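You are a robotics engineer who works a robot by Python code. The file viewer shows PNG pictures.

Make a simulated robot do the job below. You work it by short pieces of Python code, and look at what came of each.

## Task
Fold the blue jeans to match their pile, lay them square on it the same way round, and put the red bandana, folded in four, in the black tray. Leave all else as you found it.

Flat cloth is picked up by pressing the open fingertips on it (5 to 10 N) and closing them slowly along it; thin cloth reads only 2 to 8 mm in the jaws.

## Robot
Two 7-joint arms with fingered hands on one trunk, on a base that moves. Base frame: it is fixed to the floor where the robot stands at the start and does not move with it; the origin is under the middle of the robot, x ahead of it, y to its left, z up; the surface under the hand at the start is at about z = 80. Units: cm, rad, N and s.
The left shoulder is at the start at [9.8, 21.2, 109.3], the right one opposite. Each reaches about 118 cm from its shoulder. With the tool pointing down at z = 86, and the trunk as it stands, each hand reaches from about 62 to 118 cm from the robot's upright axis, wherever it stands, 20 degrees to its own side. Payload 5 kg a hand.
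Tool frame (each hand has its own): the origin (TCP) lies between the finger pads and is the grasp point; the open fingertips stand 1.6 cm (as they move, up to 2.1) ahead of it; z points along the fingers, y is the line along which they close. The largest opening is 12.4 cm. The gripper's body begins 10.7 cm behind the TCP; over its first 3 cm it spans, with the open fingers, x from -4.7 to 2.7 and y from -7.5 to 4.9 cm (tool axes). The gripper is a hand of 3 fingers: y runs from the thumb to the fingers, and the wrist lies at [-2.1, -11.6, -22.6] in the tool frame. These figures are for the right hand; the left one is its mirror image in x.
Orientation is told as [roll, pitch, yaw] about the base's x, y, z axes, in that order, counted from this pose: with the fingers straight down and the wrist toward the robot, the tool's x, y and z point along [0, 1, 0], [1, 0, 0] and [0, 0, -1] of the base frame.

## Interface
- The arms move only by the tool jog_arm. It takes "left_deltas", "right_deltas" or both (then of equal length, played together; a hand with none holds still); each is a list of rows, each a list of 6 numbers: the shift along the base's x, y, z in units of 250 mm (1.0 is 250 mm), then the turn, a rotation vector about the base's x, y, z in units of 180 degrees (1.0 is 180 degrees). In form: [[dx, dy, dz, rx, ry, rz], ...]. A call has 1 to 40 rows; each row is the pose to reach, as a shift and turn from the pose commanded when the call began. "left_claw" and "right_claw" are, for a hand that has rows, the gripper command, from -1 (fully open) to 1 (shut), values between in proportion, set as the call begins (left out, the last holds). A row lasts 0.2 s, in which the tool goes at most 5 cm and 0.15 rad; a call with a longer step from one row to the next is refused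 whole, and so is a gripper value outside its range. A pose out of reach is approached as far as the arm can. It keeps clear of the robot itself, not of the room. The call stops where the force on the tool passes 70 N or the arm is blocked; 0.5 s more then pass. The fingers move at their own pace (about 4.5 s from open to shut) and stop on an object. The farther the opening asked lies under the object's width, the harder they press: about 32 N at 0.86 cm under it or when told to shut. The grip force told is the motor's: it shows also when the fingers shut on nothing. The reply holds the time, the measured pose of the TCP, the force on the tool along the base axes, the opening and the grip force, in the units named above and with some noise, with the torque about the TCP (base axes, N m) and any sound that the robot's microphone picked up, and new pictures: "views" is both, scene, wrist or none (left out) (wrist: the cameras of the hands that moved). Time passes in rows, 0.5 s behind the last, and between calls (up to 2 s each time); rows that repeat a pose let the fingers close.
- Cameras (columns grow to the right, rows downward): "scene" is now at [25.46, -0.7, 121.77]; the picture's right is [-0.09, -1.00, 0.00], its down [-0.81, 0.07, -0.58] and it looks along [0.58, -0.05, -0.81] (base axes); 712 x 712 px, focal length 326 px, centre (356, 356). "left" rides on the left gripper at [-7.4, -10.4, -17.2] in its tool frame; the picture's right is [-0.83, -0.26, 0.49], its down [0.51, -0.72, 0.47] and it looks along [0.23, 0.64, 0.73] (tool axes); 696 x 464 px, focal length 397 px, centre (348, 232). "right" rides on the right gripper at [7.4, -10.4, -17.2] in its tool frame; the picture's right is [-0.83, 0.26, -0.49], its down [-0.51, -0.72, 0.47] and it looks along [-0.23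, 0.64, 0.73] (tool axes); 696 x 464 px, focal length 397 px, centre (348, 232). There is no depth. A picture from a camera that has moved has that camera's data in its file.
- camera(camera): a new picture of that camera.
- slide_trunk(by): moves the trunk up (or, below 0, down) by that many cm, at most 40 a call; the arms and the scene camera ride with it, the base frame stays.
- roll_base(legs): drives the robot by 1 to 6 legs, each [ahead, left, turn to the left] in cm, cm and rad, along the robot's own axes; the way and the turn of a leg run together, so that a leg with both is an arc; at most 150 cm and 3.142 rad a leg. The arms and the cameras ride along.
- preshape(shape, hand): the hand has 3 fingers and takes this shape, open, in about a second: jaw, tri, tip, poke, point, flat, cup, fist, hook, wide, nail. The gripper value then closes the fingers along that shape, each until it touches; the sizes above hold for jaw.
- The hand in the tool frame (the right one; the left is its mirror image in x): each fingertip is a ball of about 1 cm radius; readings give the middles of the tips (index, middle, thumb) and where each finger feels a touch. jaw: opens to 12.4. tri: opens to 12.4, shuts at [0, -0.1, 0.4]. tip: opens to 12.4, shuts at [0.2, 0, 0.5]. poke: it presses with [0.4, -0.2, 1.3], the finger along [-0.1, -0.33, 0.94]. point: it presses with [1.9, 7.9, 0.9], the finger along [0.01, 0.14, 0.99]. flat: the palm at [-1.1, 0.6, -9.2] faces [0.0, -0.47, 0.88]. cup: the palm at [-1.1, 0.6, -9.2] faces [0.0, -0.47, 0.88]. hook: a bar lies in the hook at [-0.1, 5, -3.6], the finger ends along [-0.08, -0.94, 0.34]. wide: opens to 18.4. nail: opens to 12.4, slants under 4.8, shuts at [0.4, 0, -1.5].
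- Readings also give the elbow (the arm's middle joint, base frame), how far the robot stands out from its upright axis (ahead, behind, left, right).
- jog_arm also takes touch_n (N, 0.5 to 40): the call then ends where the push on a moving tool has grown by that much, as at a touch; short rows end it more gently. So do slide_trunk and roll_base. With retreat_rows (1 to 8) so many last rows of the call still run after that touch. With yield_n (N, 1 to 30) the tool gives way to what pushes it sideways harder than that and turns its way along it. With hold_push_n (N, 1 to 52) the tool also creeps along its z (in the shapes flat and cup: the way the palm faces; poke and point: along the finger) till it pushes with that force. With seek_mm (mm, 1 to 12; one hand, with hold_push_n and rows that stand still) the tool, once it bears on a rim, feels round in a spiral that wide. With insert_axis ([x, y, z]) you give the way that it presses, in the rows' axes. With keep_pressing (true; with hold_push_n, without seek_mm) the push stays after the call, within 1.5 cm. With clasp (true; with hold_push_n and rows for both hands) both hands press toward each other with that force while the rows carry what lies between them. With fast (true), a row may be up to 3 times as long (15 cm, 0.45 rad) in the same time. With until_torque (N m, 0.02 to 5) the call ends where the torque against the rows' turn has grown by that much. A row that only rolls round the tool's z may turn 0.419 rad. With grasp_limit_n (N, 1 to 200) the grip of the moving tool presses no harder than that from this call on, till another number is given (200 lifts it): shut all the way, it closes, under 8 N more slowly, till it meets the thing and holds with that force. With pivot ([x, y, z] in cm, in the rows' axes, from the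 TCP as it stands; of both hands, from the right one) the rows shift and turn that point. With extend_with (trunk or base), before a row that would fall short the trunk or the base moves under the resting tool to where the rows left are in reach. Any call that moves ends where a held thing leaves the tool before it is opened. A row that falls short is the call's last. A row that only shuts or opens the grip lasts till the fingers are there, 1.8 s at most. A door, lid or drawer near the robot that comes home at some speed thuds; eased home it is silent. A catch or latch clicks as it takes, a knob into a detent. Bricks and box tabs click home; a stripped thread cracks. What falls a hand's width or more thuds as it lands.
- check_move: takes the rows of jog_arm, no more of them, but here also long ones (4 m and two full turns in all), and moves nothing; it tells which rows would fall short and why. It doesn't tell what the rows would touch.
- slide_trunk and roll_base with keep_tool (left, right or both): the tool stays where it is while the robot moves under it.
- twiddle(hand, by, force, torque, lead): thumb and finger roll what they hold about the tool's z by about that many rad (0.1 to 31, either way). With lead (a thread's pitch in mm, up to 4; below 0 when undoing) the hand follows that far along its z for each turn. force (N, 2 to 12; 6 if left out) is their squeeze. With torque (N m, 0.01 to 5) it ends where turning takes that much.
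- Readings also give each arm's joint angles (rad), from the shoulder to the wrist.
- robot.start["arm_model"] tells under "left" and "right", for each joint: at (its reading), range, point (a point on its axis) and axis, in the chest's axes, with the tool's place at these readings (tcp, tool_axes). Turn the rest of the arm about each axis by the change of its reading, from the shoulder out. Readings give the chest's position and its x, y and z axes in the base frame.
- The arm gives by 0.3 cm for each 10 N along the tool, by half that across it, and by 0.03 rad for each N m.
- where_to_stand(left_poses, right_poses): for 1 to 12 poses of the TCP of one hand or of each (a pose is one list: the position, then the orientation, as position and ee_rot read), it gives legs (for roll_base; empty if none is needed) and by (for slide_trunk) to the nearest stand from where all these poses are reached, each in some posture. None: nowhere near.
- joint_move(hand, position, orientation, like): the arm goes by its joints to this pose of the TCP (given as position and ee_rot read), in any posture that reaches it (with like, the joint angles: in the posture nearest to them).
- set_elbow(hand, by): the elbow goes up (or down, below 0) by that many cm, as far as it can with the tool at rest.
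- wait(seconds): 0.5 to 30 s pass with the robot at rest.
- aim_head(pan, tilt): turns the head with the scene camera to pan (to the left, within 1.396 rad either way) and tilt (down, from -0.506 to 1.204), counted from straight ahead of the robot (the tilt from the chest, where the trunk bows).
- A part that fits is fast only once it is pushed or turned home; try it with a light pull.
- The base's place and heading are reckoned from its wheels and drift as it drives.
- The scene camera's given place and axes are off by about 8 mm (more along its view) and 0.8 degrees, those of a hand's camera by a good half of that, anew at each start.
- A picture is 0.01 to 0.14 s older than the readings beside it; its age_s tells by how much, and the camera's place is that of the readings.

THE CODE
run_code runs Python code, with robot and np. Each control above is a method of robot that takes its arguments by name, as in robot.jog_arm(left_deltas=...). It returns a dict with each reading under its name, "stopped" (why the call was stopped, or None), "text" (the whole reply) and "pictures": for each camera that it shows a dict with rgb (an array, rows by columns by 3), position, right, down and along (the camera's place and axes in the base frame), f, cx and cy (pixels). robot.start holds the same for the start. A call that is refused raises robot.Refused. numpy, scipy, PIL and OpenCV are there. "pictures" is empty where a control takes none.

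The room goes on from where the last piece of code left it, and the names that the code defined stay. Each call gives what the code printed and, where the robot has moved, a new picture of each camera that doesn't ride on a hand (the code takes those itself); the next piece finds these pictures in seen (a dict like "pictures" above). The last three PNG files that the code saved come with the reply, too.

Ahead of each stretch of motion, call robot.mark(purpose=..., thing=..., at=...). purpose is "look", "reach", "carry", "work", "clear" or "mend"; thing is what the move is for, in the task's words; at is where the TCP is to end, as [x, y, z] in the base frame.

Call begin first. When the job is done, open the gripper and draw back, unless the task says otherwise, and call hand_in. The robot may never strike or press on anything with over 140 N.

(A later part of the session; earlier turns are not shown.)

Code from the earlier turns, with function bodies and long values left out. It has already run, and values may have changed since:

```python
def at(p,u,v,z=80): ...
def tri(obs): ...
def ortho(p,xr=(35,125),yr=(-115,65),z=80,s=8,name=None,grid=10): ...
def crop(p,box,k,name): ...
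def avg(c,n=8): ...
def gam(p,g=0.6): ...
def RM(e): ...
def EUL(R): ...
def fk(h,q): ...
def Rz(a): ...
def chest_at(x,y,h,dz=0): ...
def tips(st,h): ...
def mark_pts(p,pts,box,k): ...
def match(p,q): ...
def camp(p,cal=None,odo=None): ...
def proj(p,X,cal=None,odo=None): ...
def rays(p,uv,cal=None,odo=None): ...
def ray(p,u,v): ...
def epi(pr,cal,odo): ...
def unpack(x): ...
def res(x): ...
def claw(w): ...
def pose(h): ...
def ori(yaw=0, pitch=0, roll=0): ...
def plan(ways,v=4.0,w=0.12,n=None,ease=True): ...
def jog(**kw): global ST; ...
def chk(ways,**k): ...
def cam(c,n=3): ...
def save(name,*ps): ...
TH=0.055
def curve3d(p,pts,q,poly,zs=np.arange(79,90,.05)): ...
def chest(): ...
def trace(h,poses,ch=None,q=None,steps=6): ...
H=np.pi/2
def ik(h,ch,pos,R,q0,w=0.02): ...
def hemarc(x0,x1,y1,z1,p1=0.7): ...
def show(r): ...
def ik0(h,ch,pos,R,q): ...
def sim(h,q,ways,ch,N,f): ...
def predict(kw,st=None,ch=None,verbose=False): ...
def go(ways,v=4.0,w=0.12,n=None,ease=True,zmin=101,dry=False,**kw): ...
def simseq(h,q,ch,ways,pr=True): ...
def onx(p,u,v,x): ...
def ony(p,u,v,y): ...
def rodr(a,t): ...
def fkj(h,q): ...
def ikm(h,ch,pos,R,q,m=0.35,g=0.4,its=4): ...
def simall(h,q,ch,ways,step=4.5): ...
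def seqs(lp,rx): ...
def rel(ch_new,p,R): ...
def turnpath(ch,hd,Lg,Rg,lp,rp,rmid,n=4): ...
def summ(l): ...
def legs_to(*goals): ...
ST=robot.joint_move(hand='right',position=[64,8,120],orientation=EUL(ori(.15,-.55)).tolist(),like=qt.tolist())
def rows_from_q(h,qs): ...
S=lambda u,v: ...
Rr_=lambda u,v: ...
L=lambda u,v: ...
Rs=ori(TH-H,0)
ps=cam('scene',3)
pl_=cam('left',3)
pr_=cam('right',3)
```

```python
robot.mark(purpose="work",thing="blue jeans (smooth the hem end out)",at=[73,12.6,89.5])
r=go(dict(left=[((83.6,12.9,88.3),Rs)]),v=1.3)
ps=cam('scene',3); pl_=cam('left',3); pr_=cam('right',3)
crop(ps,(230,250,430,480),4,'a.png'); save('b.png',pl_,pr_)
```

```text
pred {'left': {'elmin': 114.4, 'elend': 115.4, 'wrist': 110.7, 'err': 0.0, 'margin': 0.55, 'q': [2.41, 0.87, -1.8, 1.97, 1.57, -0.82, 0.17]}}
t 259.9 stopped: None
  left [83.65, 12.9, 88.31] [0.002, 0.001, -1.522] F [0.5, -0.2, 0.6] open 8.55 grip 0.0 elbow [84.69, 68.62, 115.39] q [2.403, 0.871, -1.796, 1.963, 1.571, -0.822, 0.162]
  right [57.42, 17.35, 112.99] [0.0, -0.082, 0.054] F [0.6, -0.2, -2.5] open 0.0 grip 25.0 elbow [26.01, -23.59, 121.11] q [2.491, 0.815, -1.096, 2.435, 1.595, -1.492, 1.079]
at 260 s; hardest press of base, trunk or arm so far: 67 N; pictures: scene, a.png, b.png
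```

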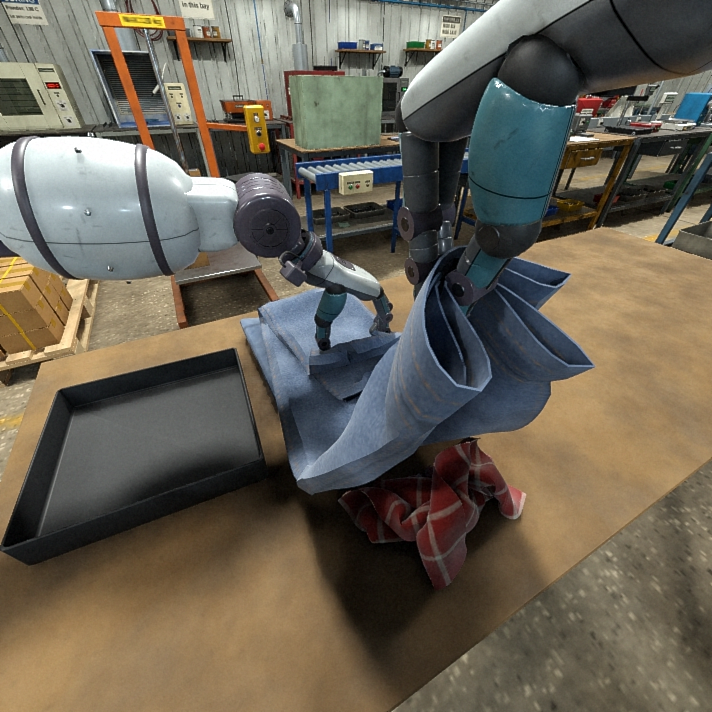

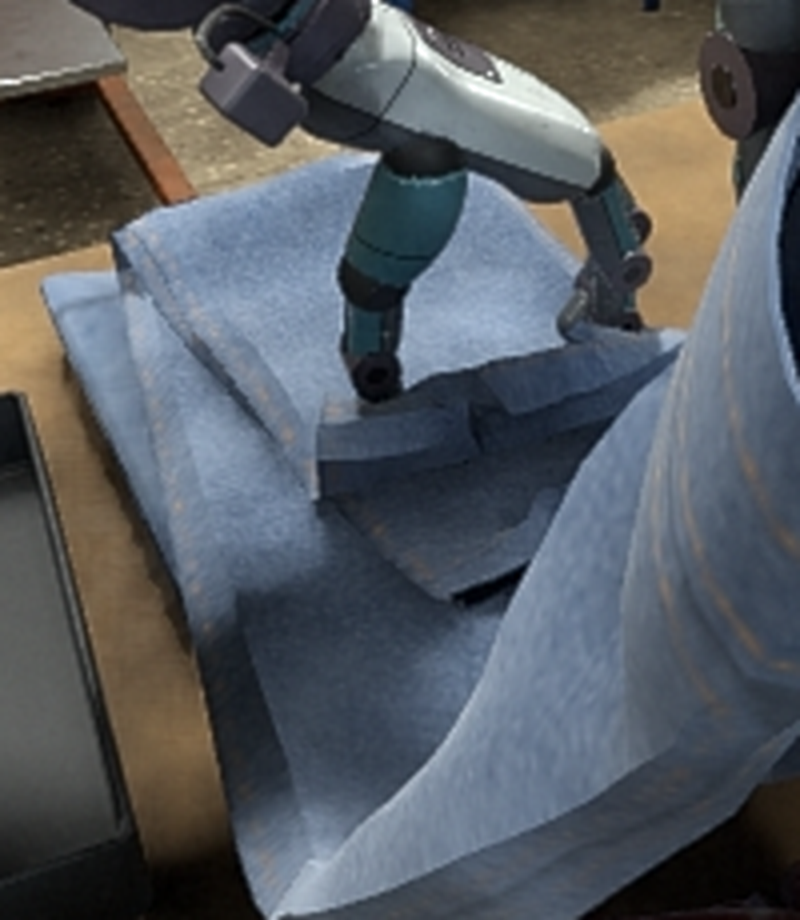

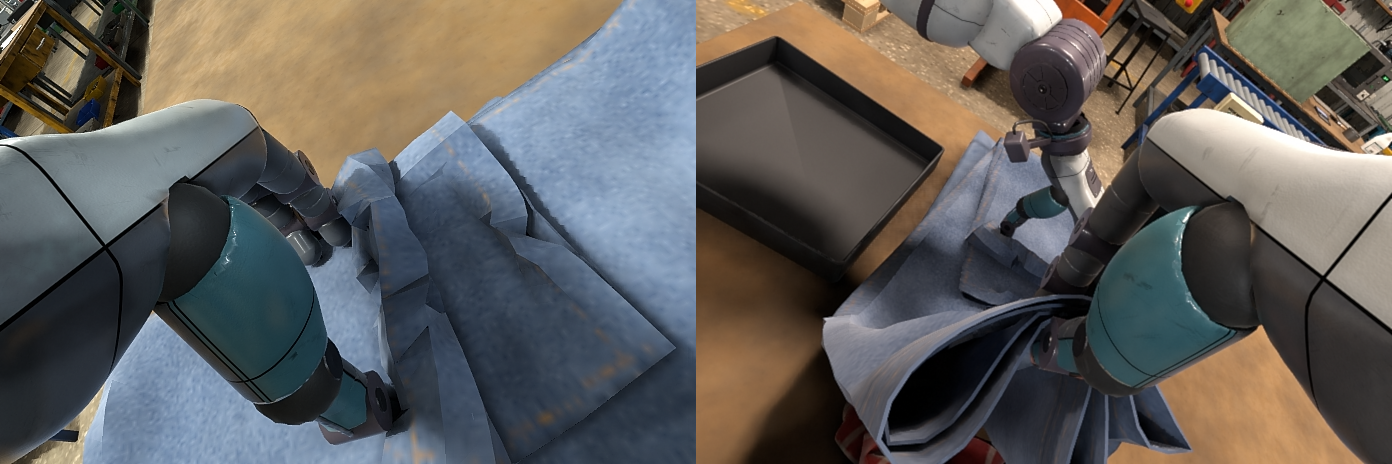

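```python
r=go(dict(left=[((79.5,12.7,88.6),Rs),((76,12.5,89.2),Rs),((72.5,12.3,89.2),Rs)]),v=1.3)
ps=cam('scene',3); pl_=cam('left',3); pr_=cam('right',3)
crop(ps,(230,250,430,480),4,'a.png'); save('b.png',pl_,pr_)
```

```text
pred {'left': {'elmin': 115.5, 'elend': 117.2, 'wrist': 110.9, 'err': 0.0, 'margin': 0.33, 'q': [2.44, 0.82, -1.8, 2.18, 1.38, -0.85, 0.52]}}
t 262.8 stopped: None
  left [72.49, 12.33, 89.21] [0.0, 0.002, -1.513] F [-0.7, -0.2, 0.0] open 8.61 grip 0.0 elbow [84.9, 66.6, 116.91] q [2.445, 0.824, -1.792, 2.185, 1.381, -0.86, 0.52]
  right [57.42, 17.35, 113.0] [0.0, -0.082, 0.054] F [0.3, -0.1, -2.4] open 0.0 grip 25.1 elbow [26.12, -23.59, 121.01] q [2.496, 0.813, -1.093, 2.431, 1.6, -1.496, 1.077]
at 263 s; hardest press of base, trunk or arm so far: 67 N; pictures: scene, a.png, b.png
```

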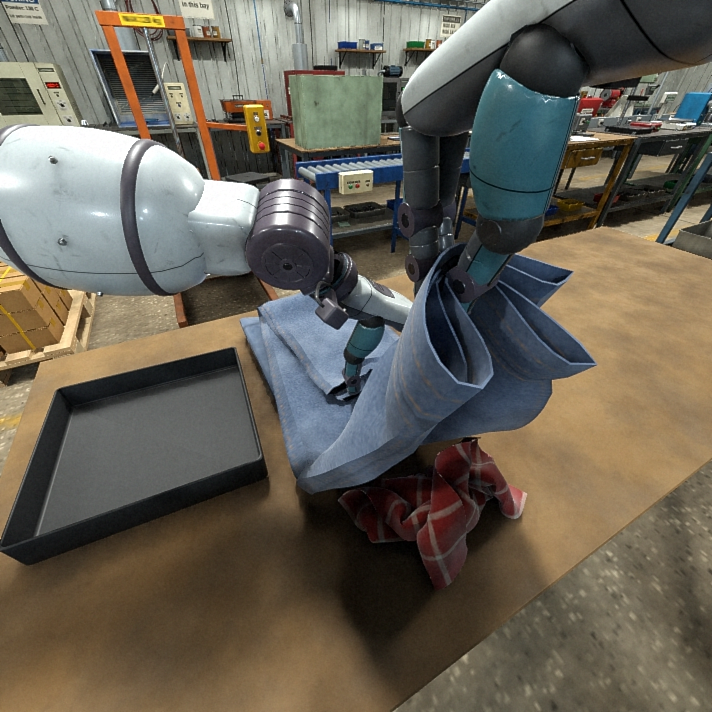

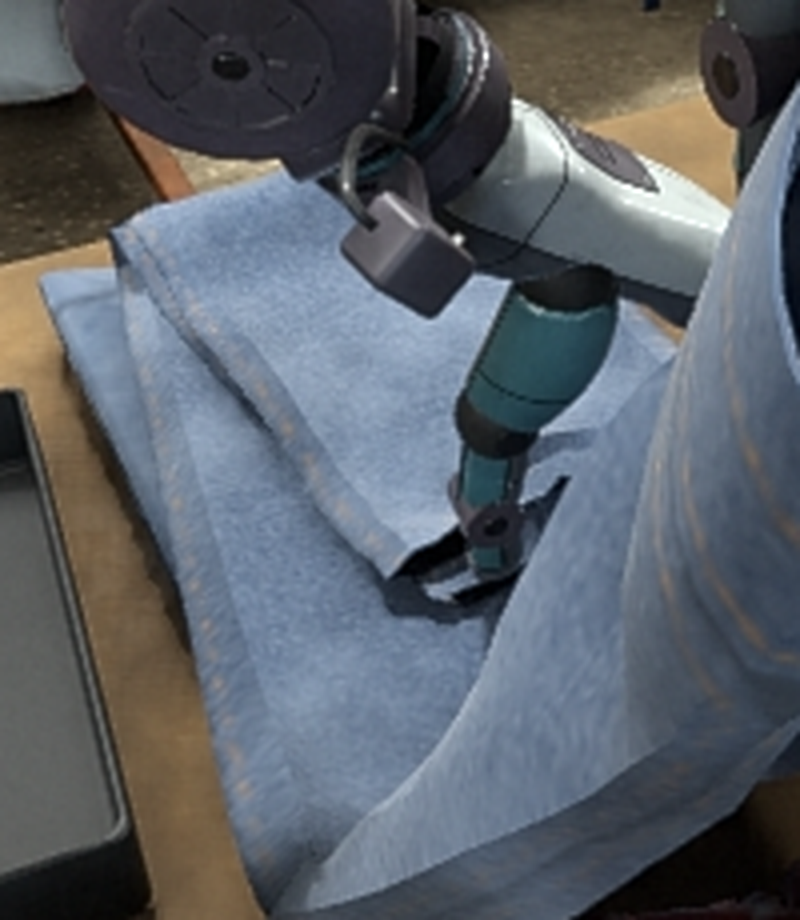

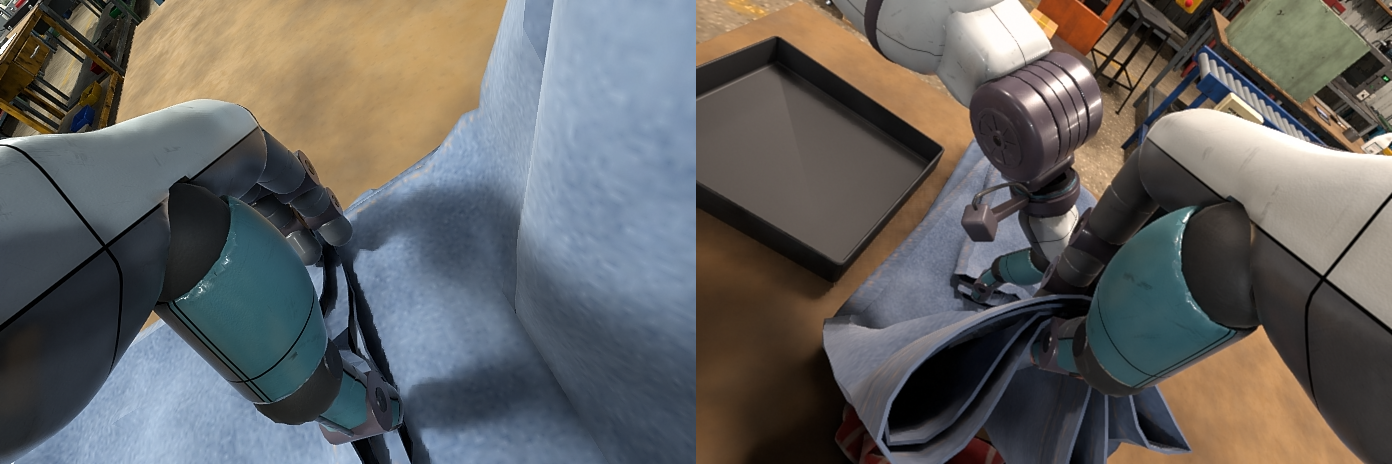

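```python
robot.mark(purpose="work",thing="blue jeans (fold the waist third over)",at=[71,17.8,115.5])
pR,RR=pose('right')
r=go(dict(left=[((75,14,95),Rs),((86,30,101),ori(TH-H-0.1,0)),((95,44,102),ori(TH-H-0.25,0))],
          right=[(pR,RR),((60,17.4,114),ori(TH,-0.06)),((71,17.8,115.5),ori(TH,0))]),v=3.5)
ps=cam('scene',3); pl_=cam('left',3); pr_=cam('right',3)
crop(ps,(200,150,560,520),2.6,'a.png'); save('b.png',pl_,pr_)
```

```text
pred {'left': {'elmin': 113.3, 'elend': 113.3, 'wrist': 112.9, 'err': 0.0, 'margin': 0.33, 'q': [2.54, 1.36, -1.63, 1.8, 2.14, -1.34, -0.75]}, 'right': {'elmin': 121.0, 'elend': 122.5, 'wrist': 134.5, 'err': 0.0, 'margin': 0.08, 'q': [2.49, 0.58, -1.2, 2.08, 1.54, -1.51, 0.93]}}
t 266.6 stopped: None
  left [94.98, 43.96, 101.94] [0.0, -0.003, -1.763] F [-0.7, 1.0, -0.1] open 8.61 grip 0.1 elbow [73.93, 89.49, 113.19] q [2.508, 1.367, -1.607, 1.803, 2.131, -1.332, -0.744]
  right [70.99, 17.75, 115.53] [0.002, -0.002, 0.057] F [-0.1, -0.1, -2.8] open 0.0 grip 25.2 elbow [36.41, -19.5, 122.39] q [2.485, 0.583, -1.197, 2.079, 1.531, -1.515, 0.925]
at 269 s; hardest press of base, trunk or arm so far: 67 N; pictures: scene, a.png, b.png
```

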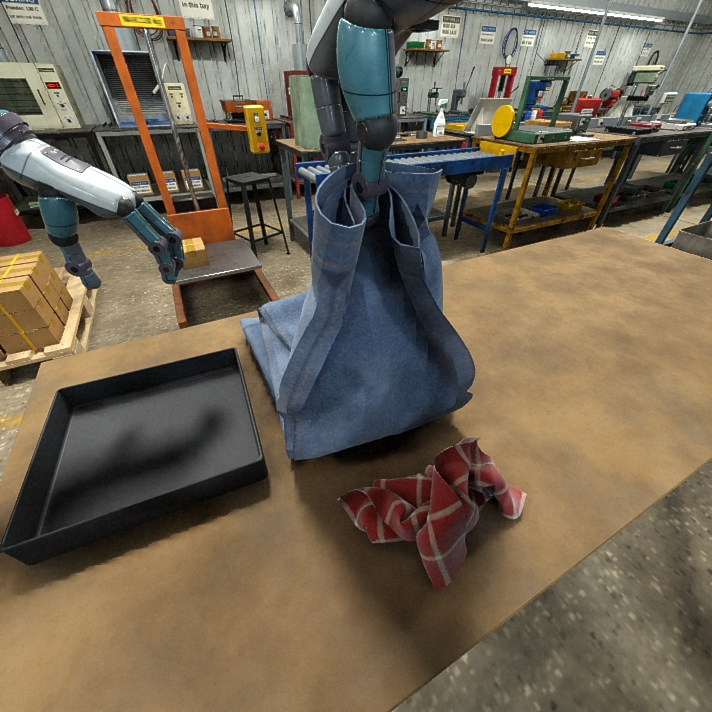

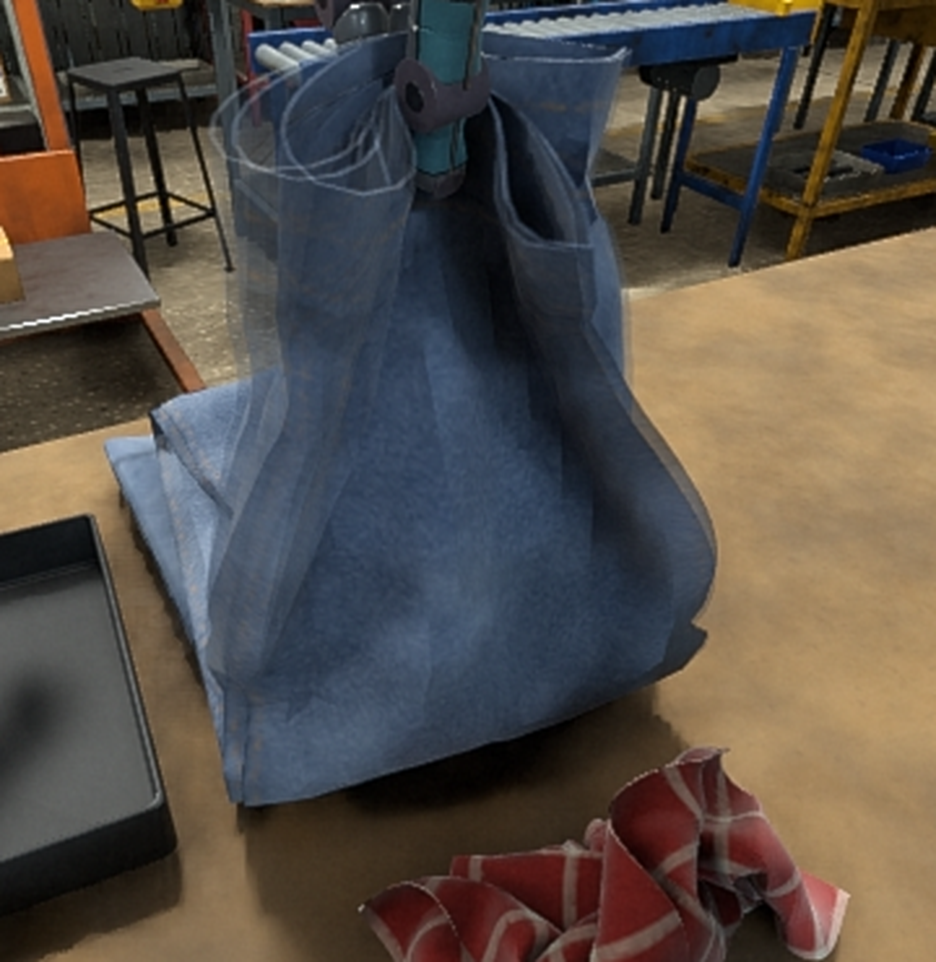

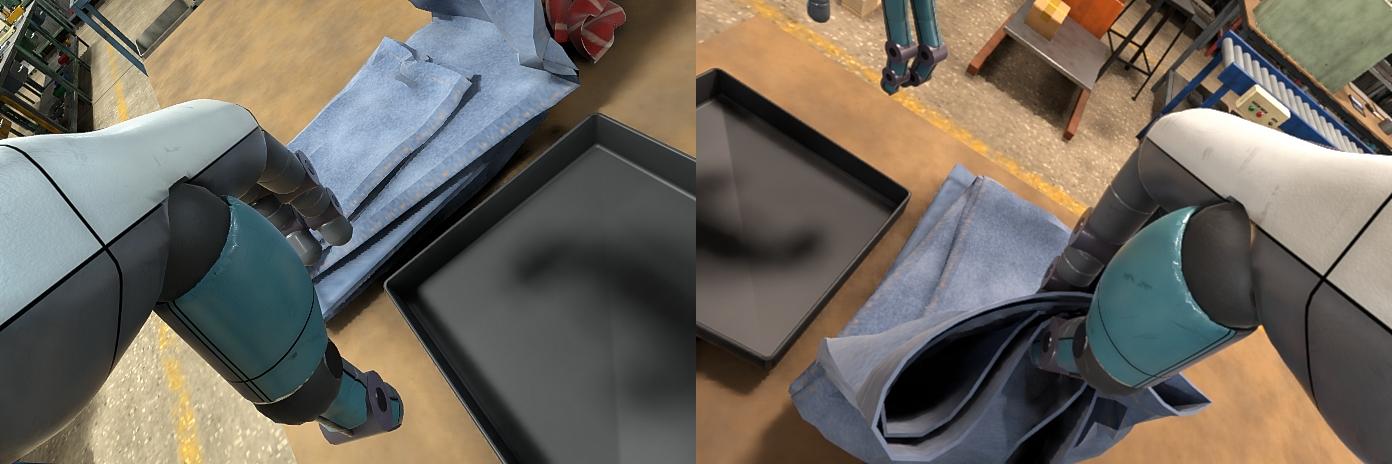

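```python
ps=cam('scene',3); pl_=cam('left',3); pr_=cam('right',3)
crop(ps,(200,150,560,520),2.6,'a.png'); crop(pl_,(300,0,696,260),3,'b.png'); crop(pr_,(60,140,560,464),2.4,'c.png')
print(tri([(ps,293,459),(pl_,578,83),(pr_,95,391)]))
for z in (82,84,86): print(z,at(ps,293,459,z).round(1),at(ps,380,438,z).round(1),at(ps,470,402,z).round(1))
```

```text
(array([66.83, 29.11, 85.44]), [array([-1.5, -1.8]), array([-0.8,  1.5]), array([-1.4,  4.4])])
82 [68.8 28.8 82. ] [67.  15.5 82. ] [67.4 -2.2 82. ]
84 [67.4 28.9 84. ] [65.7 16.2 84. ] [66.1 -0.6 84. ]
86 [66.1 29.  86. ] [64.5 17.  86. ] [64.8  1.  86. ]
at 269 s; hardest press of base, trunk or arm so far: 67 N; pictures: a.png, b.png, c.png
```

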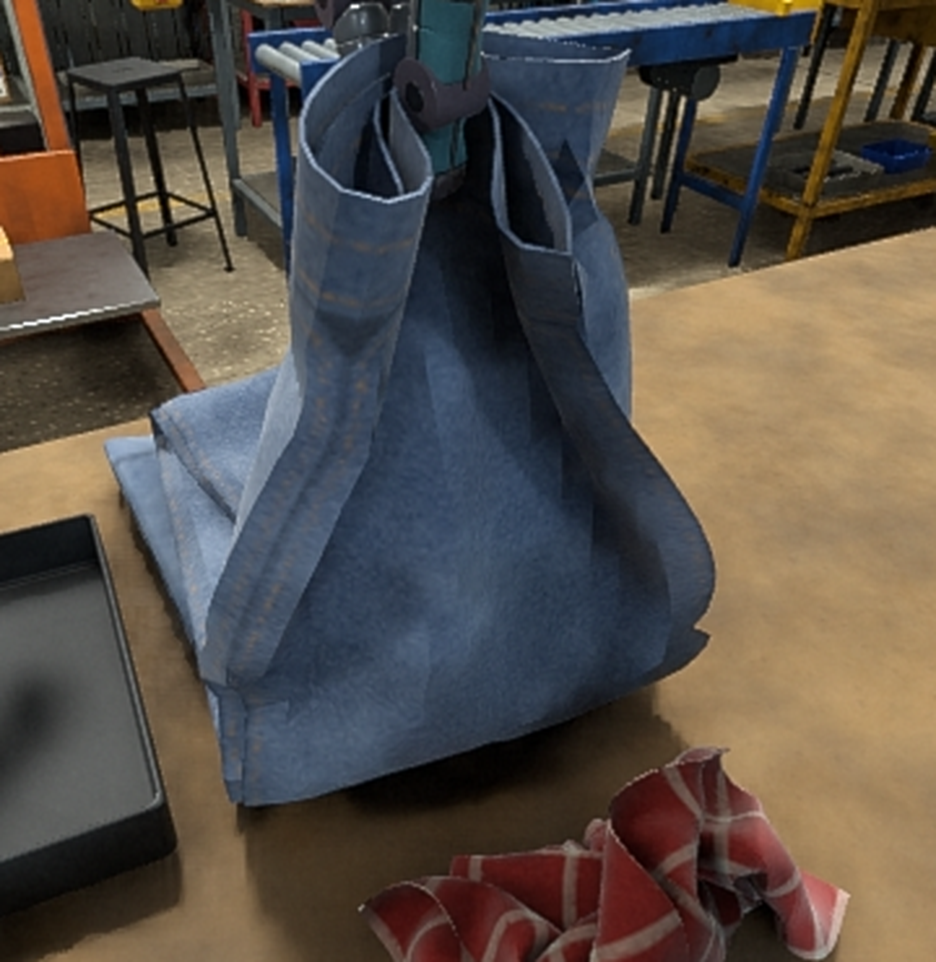

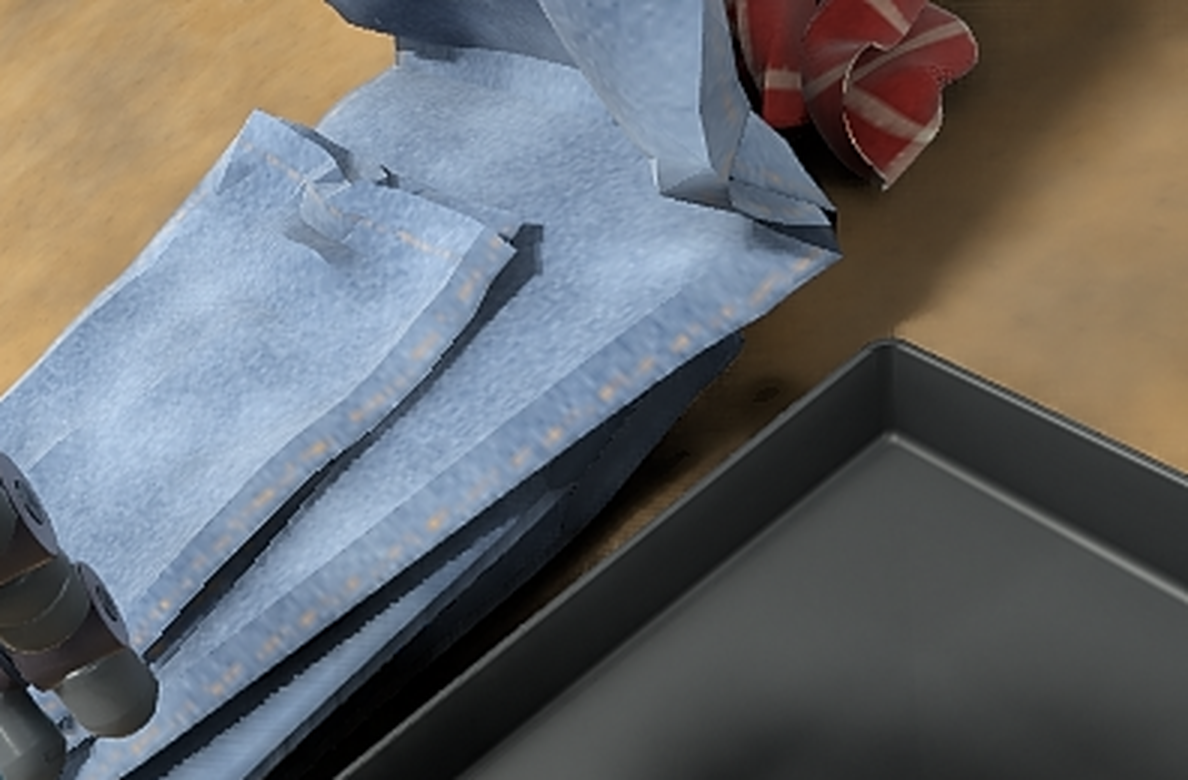

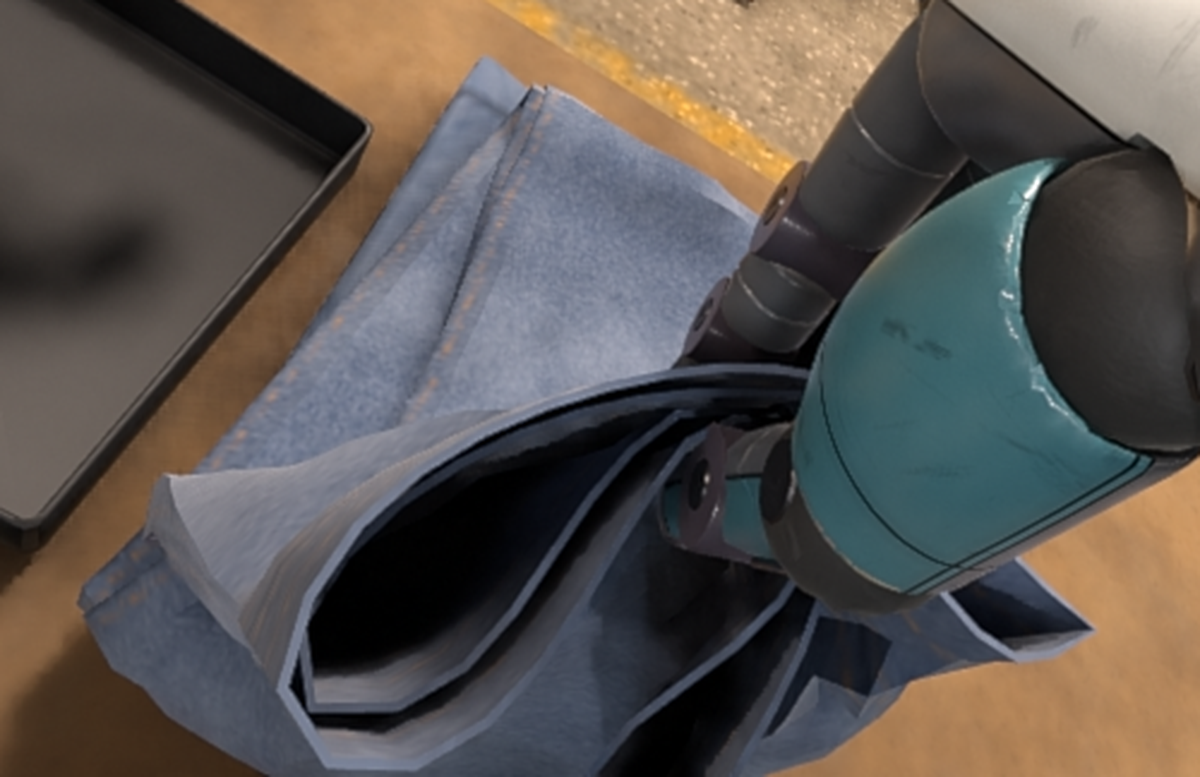

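```python
robot.mark(purpose="work",thing="blue jeans (fold the waist third over)",at=[95,19,102])
r=go(dict(right=[((84,18.4,112.5),ori(TH,0.3)),((95,19,102),ori(TH,0.6))]),v=2.5)
ps=cam('scene',3); pl_=cam('left',3); pr_=cam('right',3)
crop(ps,(200,150,560,520),2.6,'a.png'); save('b.png',pl_,pr_)
```

```text
pred {'right': {'elmin': 119.3, 'elend': 119.3, 'wrist': 127.1, 'err': 0.0, 'margin': 0.31, 'q': [2.4, -0.03, -1.5, 0.97, 1.69, -1.7, 0.4]}}
t 272.2 stopped: None
  left [94.98, 43.96, 101.91] [0.0, 0.0, -1.763] F [-0.8, 0.2, 0.2] open 8.61 grip 0.1 elbow [73.92, 89.41, 113.09] q [2.513, 1.367, -1.606, 1.803, 2.129, -1.335, -0.738]
  right [95.01, 19.05, 102.01] [-0.005, 0.6, 0.048] F [-0.5, -0.1, -1.8] open 0.0 grip 24.5 elbow [57.8, 1.0, 118.99] q [2.402, -0.035, -1.487, 0.976, 1.676, -1.707, 0.407]
at 273 s; hardest press of base, trunk or arm so far: 67 N; pictures: scene, a.png, b.png
```

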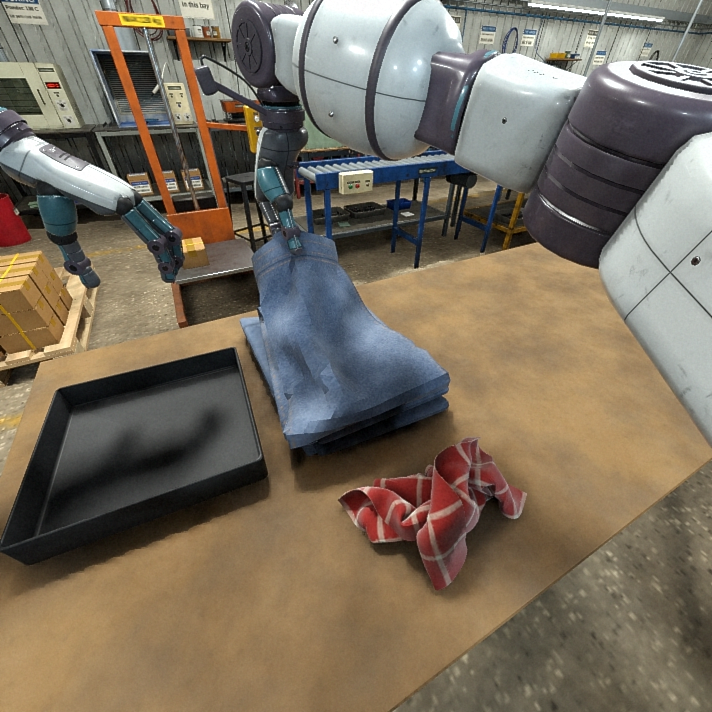

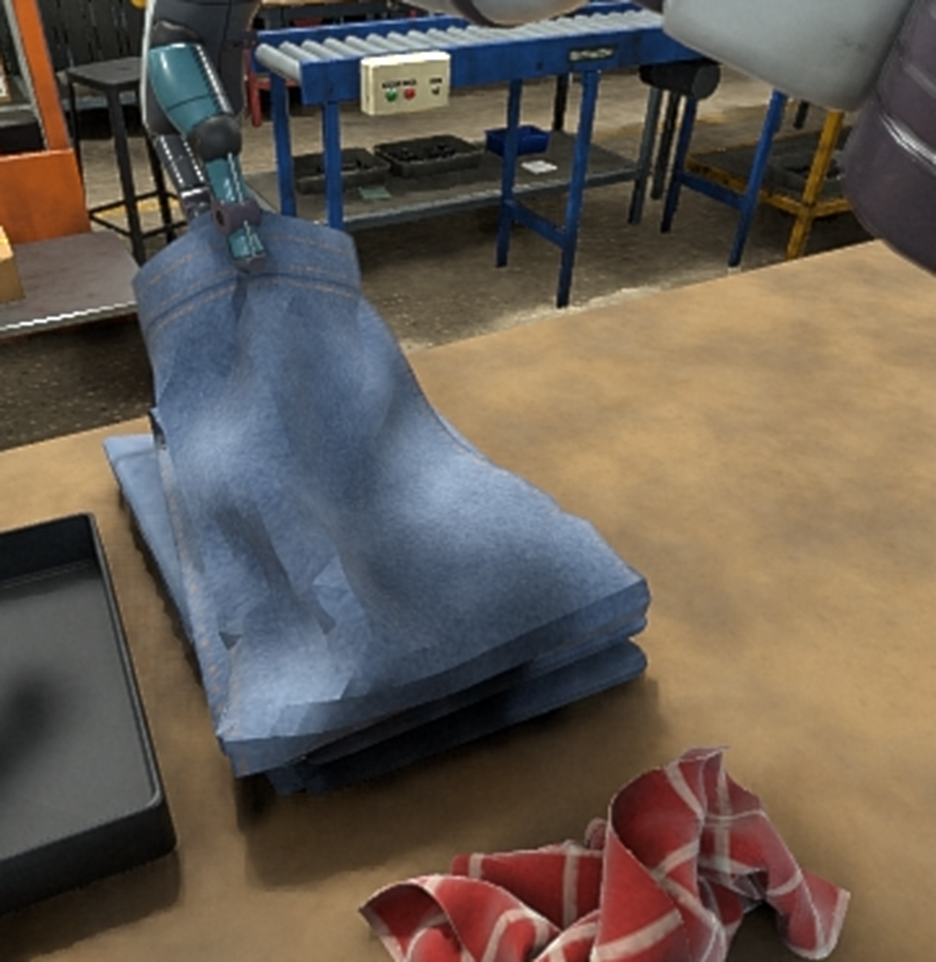

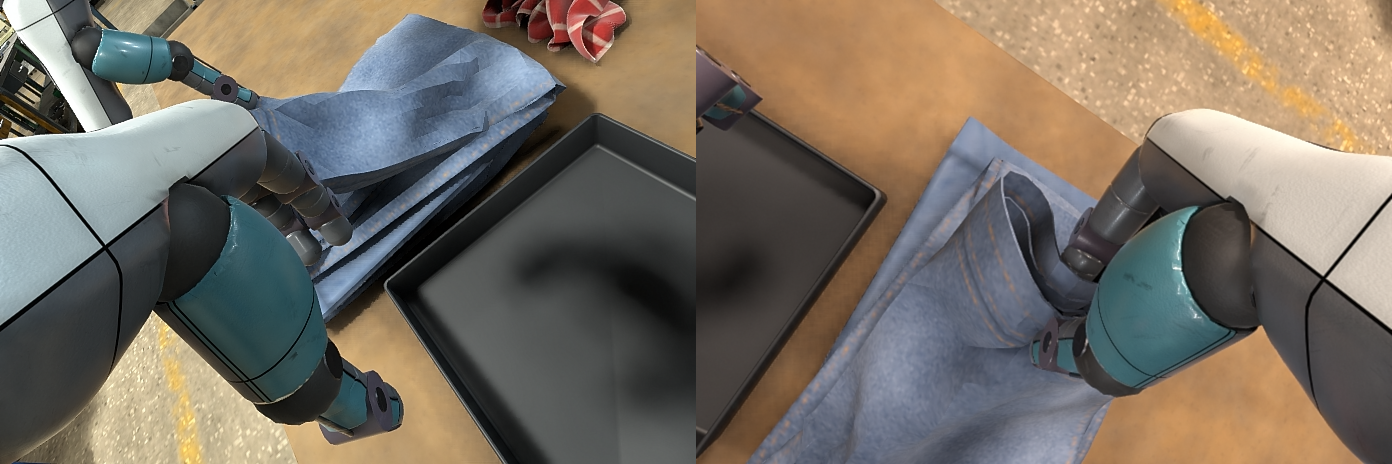

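```python
ps=cam('scene',3); pl_=cam('left',3); pr_=cam('right',3)
crop(ps,(220,200,480,480),3.6,'a.png'); crop(pl_,(180,0,620,330),2.7,'b.png'); crop(pr_,(120,90,520,464),2.6,'c.png')
print(tri([(ps,253,257),(pr_,306,172)]))
for z in (86,88): print(z,at(ps,291,448,z).round(1),at(ps,380,417,z).round(1),at(ps,449,378,z).round(1))
```

```text
(array([100.05,  25.45,  99.68]), [array([-0.4,  0.1]), array([1.1, 0.9])])
86 [67.8 28.8 86. ] [67.7 15.3 86. ] [70.5  0.9 86. ]
88 [66.4 28.9 88. ] [66.3 16.1 88. ] [68.9  2.5 88. ]
at 273 s; hardest press of base, trunk or arm so far: 67 N; pictures: a.png, b.png, c.png
```

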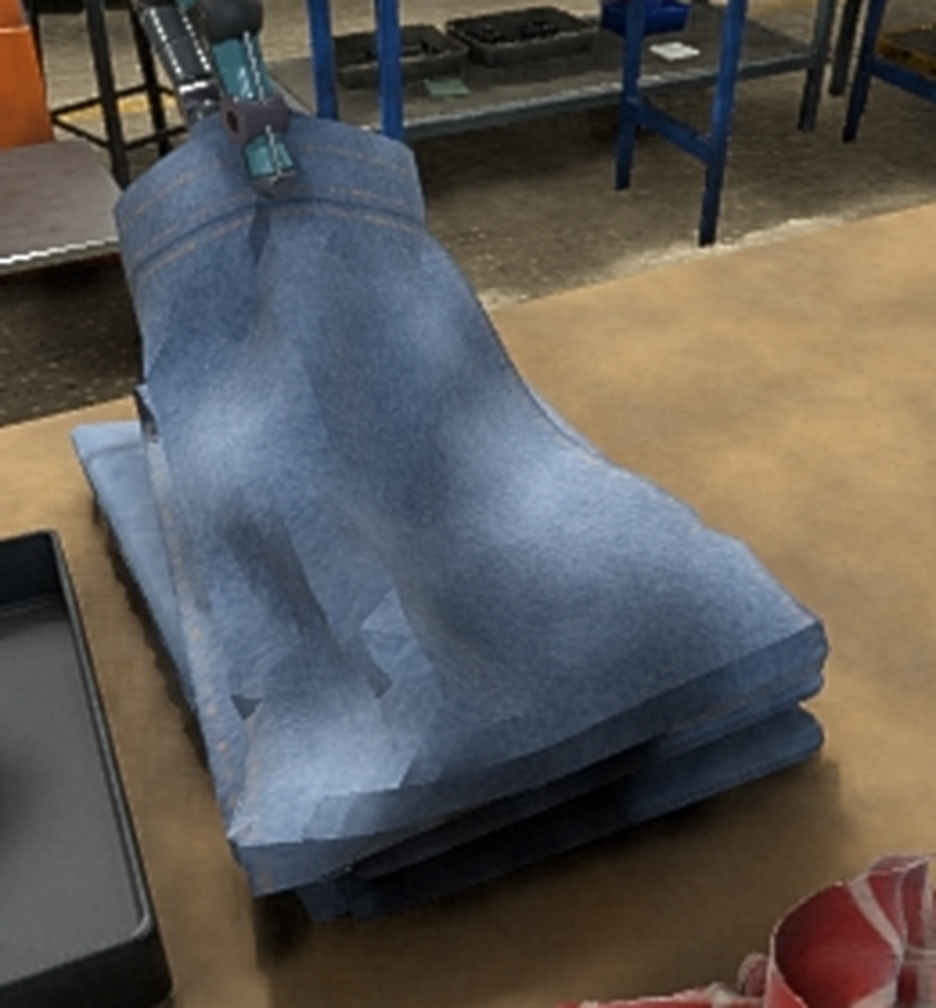

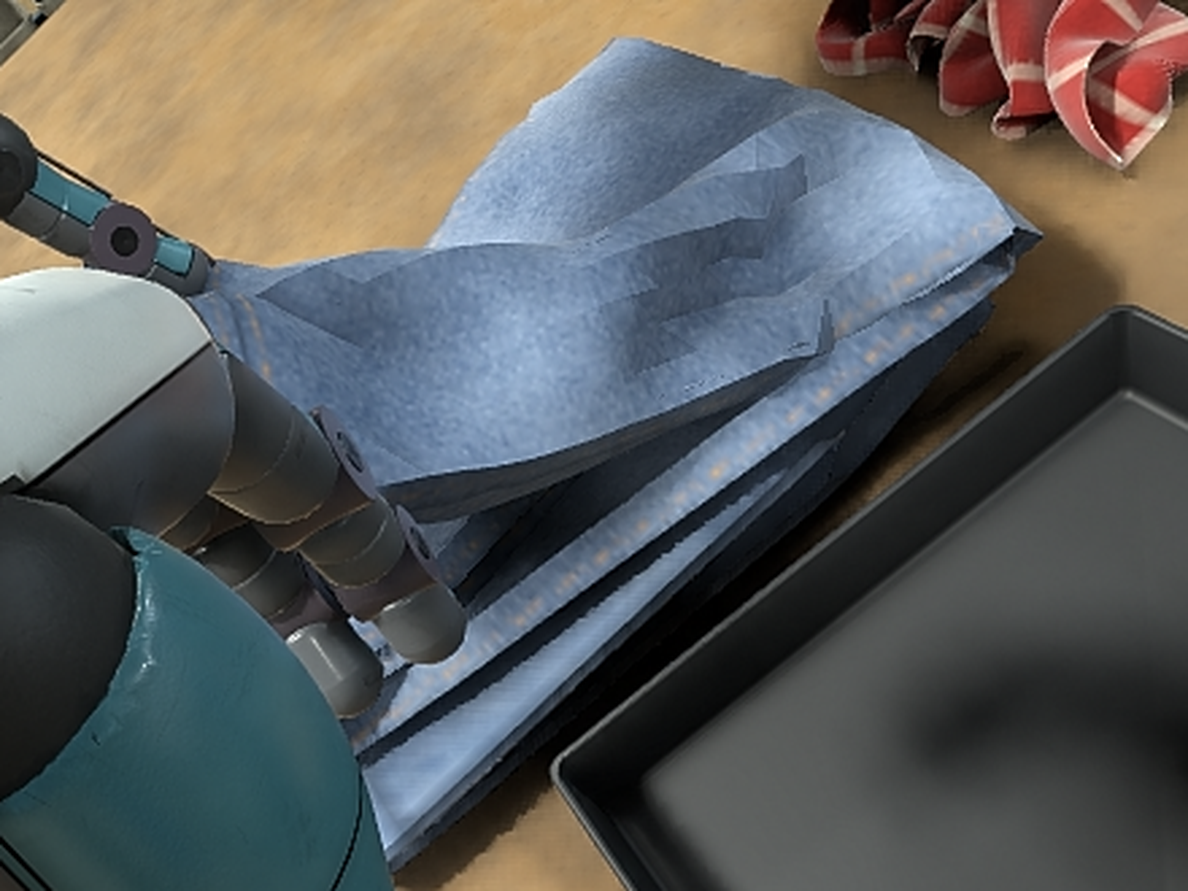

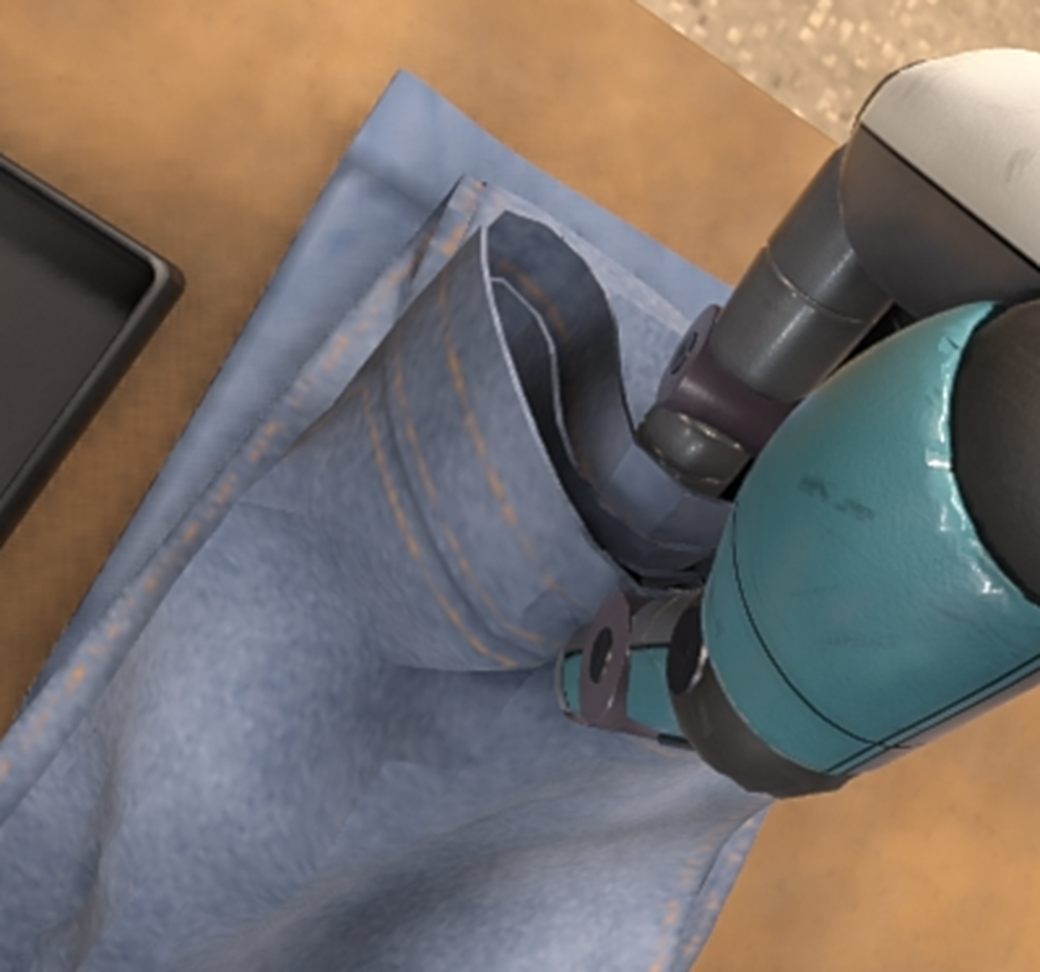

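```python
for p in (0.6,0.75,0.9):
  for end in [(104,19.3,95),(106,19.4,97),(103,19.3,98)]:
    print(p,end)
    try:
        pl=plan(dict(right=[((98,19.1,96),ori(TH,p)),((99.5,19.2,91.5),ori(TH,p)),(end,ori(TH,p))]),2.5,0.12,None,True)
        print(predict(pl), robot.check_move(**pl)['text'].split('\n')[0][:200])
    except Exception as e: print(e)
```

```text
0.6 (104, 19.3, 95)
{'right': {'elmin': 113.7, 'elend': 115.0, 'wrist': 116.8, 'err': 3.9, 'margin': 0.02, 'q': [2.34, -0.38, -1.56, 0.19, 1.64, -1.64, -0.0]}} every row is in reach
0.6 (106, 19.4, 97)
{'right': {'elmin': 113.7, 'elend': 116.3, 'wrist': 116.7, 'err': 14.0, 'margin': 0.02, 'q': [2.37, -0.38, -1.57, 0.05, 1.63, -1.68, -0.42]}} right hand would fall short: row 10, 11 (row 10: joint 2 at its end (1 is at the shoulder); short by 2.0 cm and 0.0 rad; no clear posture reaches the last pose from here; it does with the base 7.1 cm 
0.6 (103, 19.3, 98)
{'right': {'elmin': 113.7, 'elend': 116.7, 'wrist': 116.7, 'err': 0.0, 'margin': 0.06, 'q': [2.37, -0.34, -1.55, 0.36, 1.66, -1.66, 0.09]}} every row is in reach
0.75 (104, 19.3, 95)
{'right': {'elmin': 113.1, 'elend': 118.2, 'wrist': 116.0, 'err': 15.2, 'margin': 0.02, 'q': [2.39, 0.03, -1.6, 1.17, 1.82, -1.68, 0.52]}} right hand would fall short: row 8, 9, 10 (row 8: joint 2 at its end (1 is at the shoulder); short by 1.7 cm and 0.0 rad; no clear posture reaches the last pose from here; it does with the base 20.0 c
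0.75 (106, 19.4, 97)
{'right': {'elmin': 113.1, 'elend': 115.6, 'wrist': 115.9, 'err': 29.1, 'margin': 0.02, 'q': [2.34, -0.1, -1.65, 0.84, 1.72, -1.75, 0.33]}} right hand would fall short: row 8, 9, 10, 11 (row 8: joint 2 at its end (1 is at the shoulder); short by 1.6 cm and 0.0 rad; no clear posture reaches the last pose from here; it does with the base 20
0.75 (103, 19.3, 98)
{'right': {'elmin': 113.2, 'elend': 119.5, 'wrist': 116.0, 'err': 13.9, 'margin': 0.02, 'q': [2.42, -0.06, -1.61, 0.96, 1.84, -1.72, 0.41]}} right hand would fall short: row 8, 9, 10, 11 (row 8: joint 2 at its end (1 is at the shoulder); short by 0.4 cm and 0.0 rad; no clear posture reaches the last pose from here; it does with the base 7.
0.9 (104, 19.3, 95)
{'right': {'elmin': 112.1, 'elend': 113.6, 'wrist': 109.0, 'err': 27.3, 'margin': 0.02, 'q': [2.32, -0.38, -1.72, 0.05, 1.73, -1.94, -0.22]}} right hand would fall short: row 4, 5, 6, 7, 8, 9, 10 (row 4: joint 2 at its end (1 is at the shoulder); short by 0.7 cm and 0.035 rad; no clear posture reaches the last pose from here; it does with t
0.9 (106, 19.4, 97)
{'right': {'elmin': 110.3, 'elend': 126.4, 'wrist': 106.4, 'err': 81.9, 'margin': 0.02, 'q': [2.59, 0.17, -1.91, 2.49, 2.4, -1.62, 2.16]}} right hand would fall short: row 4, 5, 6, 7, 8, 9, 10, 11 (row 4: joint 2 at its end (1 is at the shoulder); short by 1.0 cm and 0.052 rad; no clear posture reaches the last pose from here; it does wi
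0.9 (103, 19.3, 98)
{'right': {'elmin': 109.6, 'elend': 109.7, 'wrist': 111.2, 'err': 37.1, 'margin': 0.02, 'q': [2.21, -0.08, -1.51, 0.91, 1.48, -1.94, 0.38]}} right hand would fall short: row 4, 5, 6, 7, 8, 9, 10, 11 (row 4: joint 2 at its end (1 is at the shoulder); short by 0.6 cm and 0.017 rad; no clear posture reaches the last pose from here; it does wi
at 273 s; hardest press of base, trunk or arm so far: 67 N; pictures: scene
```

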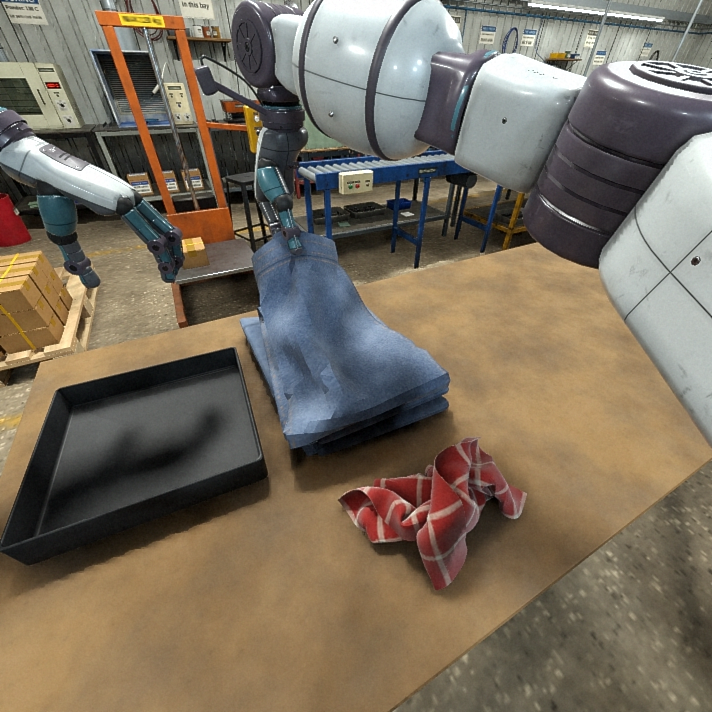

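```python
robot.mark(purpose="work",thing="blue jeans (lay the waist third down)",at=[99.8,19.0,91.5])
r=go(dict(right=[((97.8,18.6,97.5),ori(TH,0.6)),((99,18.6,94),ori(TH,0.6))]),v=1.6)
ps=cam('scene',3); pl_=cam('left',3); pr_=cam('right',3)
crop(ps,(220,200,480,480),3.6,'a.png'); crop(pl_,(180,0,620,330),2.4,'b.png'); crop(pr_,(120,90,696,464),2,'c.png')
```

```text
pred {'right': {'elmin': 115.1, 'elend': 115.1, 'wrist': 119.1, 'err': 0.0, 'margin': 0.29, 'q': [2.33, -0.12, -1.56, 0.81, 1.65, -1.61, 0.31]}}
t 275.5 stopped: None
  left [94.98, 43.96, 101.96] [0.0, 0.0, -1.763] F [-0.7, 0.0, -0.1] open 8.61 grip 0.1 elbow [73.9, 89.5, 113.39] q [2.527, 1.365, -1.628, 1.803, 2.133, -1.33, -0.744]
  right [98.96, 18.63, 94.06] [-0.002, 0.605, 0.058] F [-0.1, -0.1, -0.6] open 0.0 grip 25.1 elbow [60.07, 4.48, 114.68] q [2.309, -0.122, -1.532, 0.805, 1.621, -1.628, 0.302]
at 276 s; hardest press of base, trunk or arm so far: 67 N; pictures: scene, a.png, b.png, c.png
```

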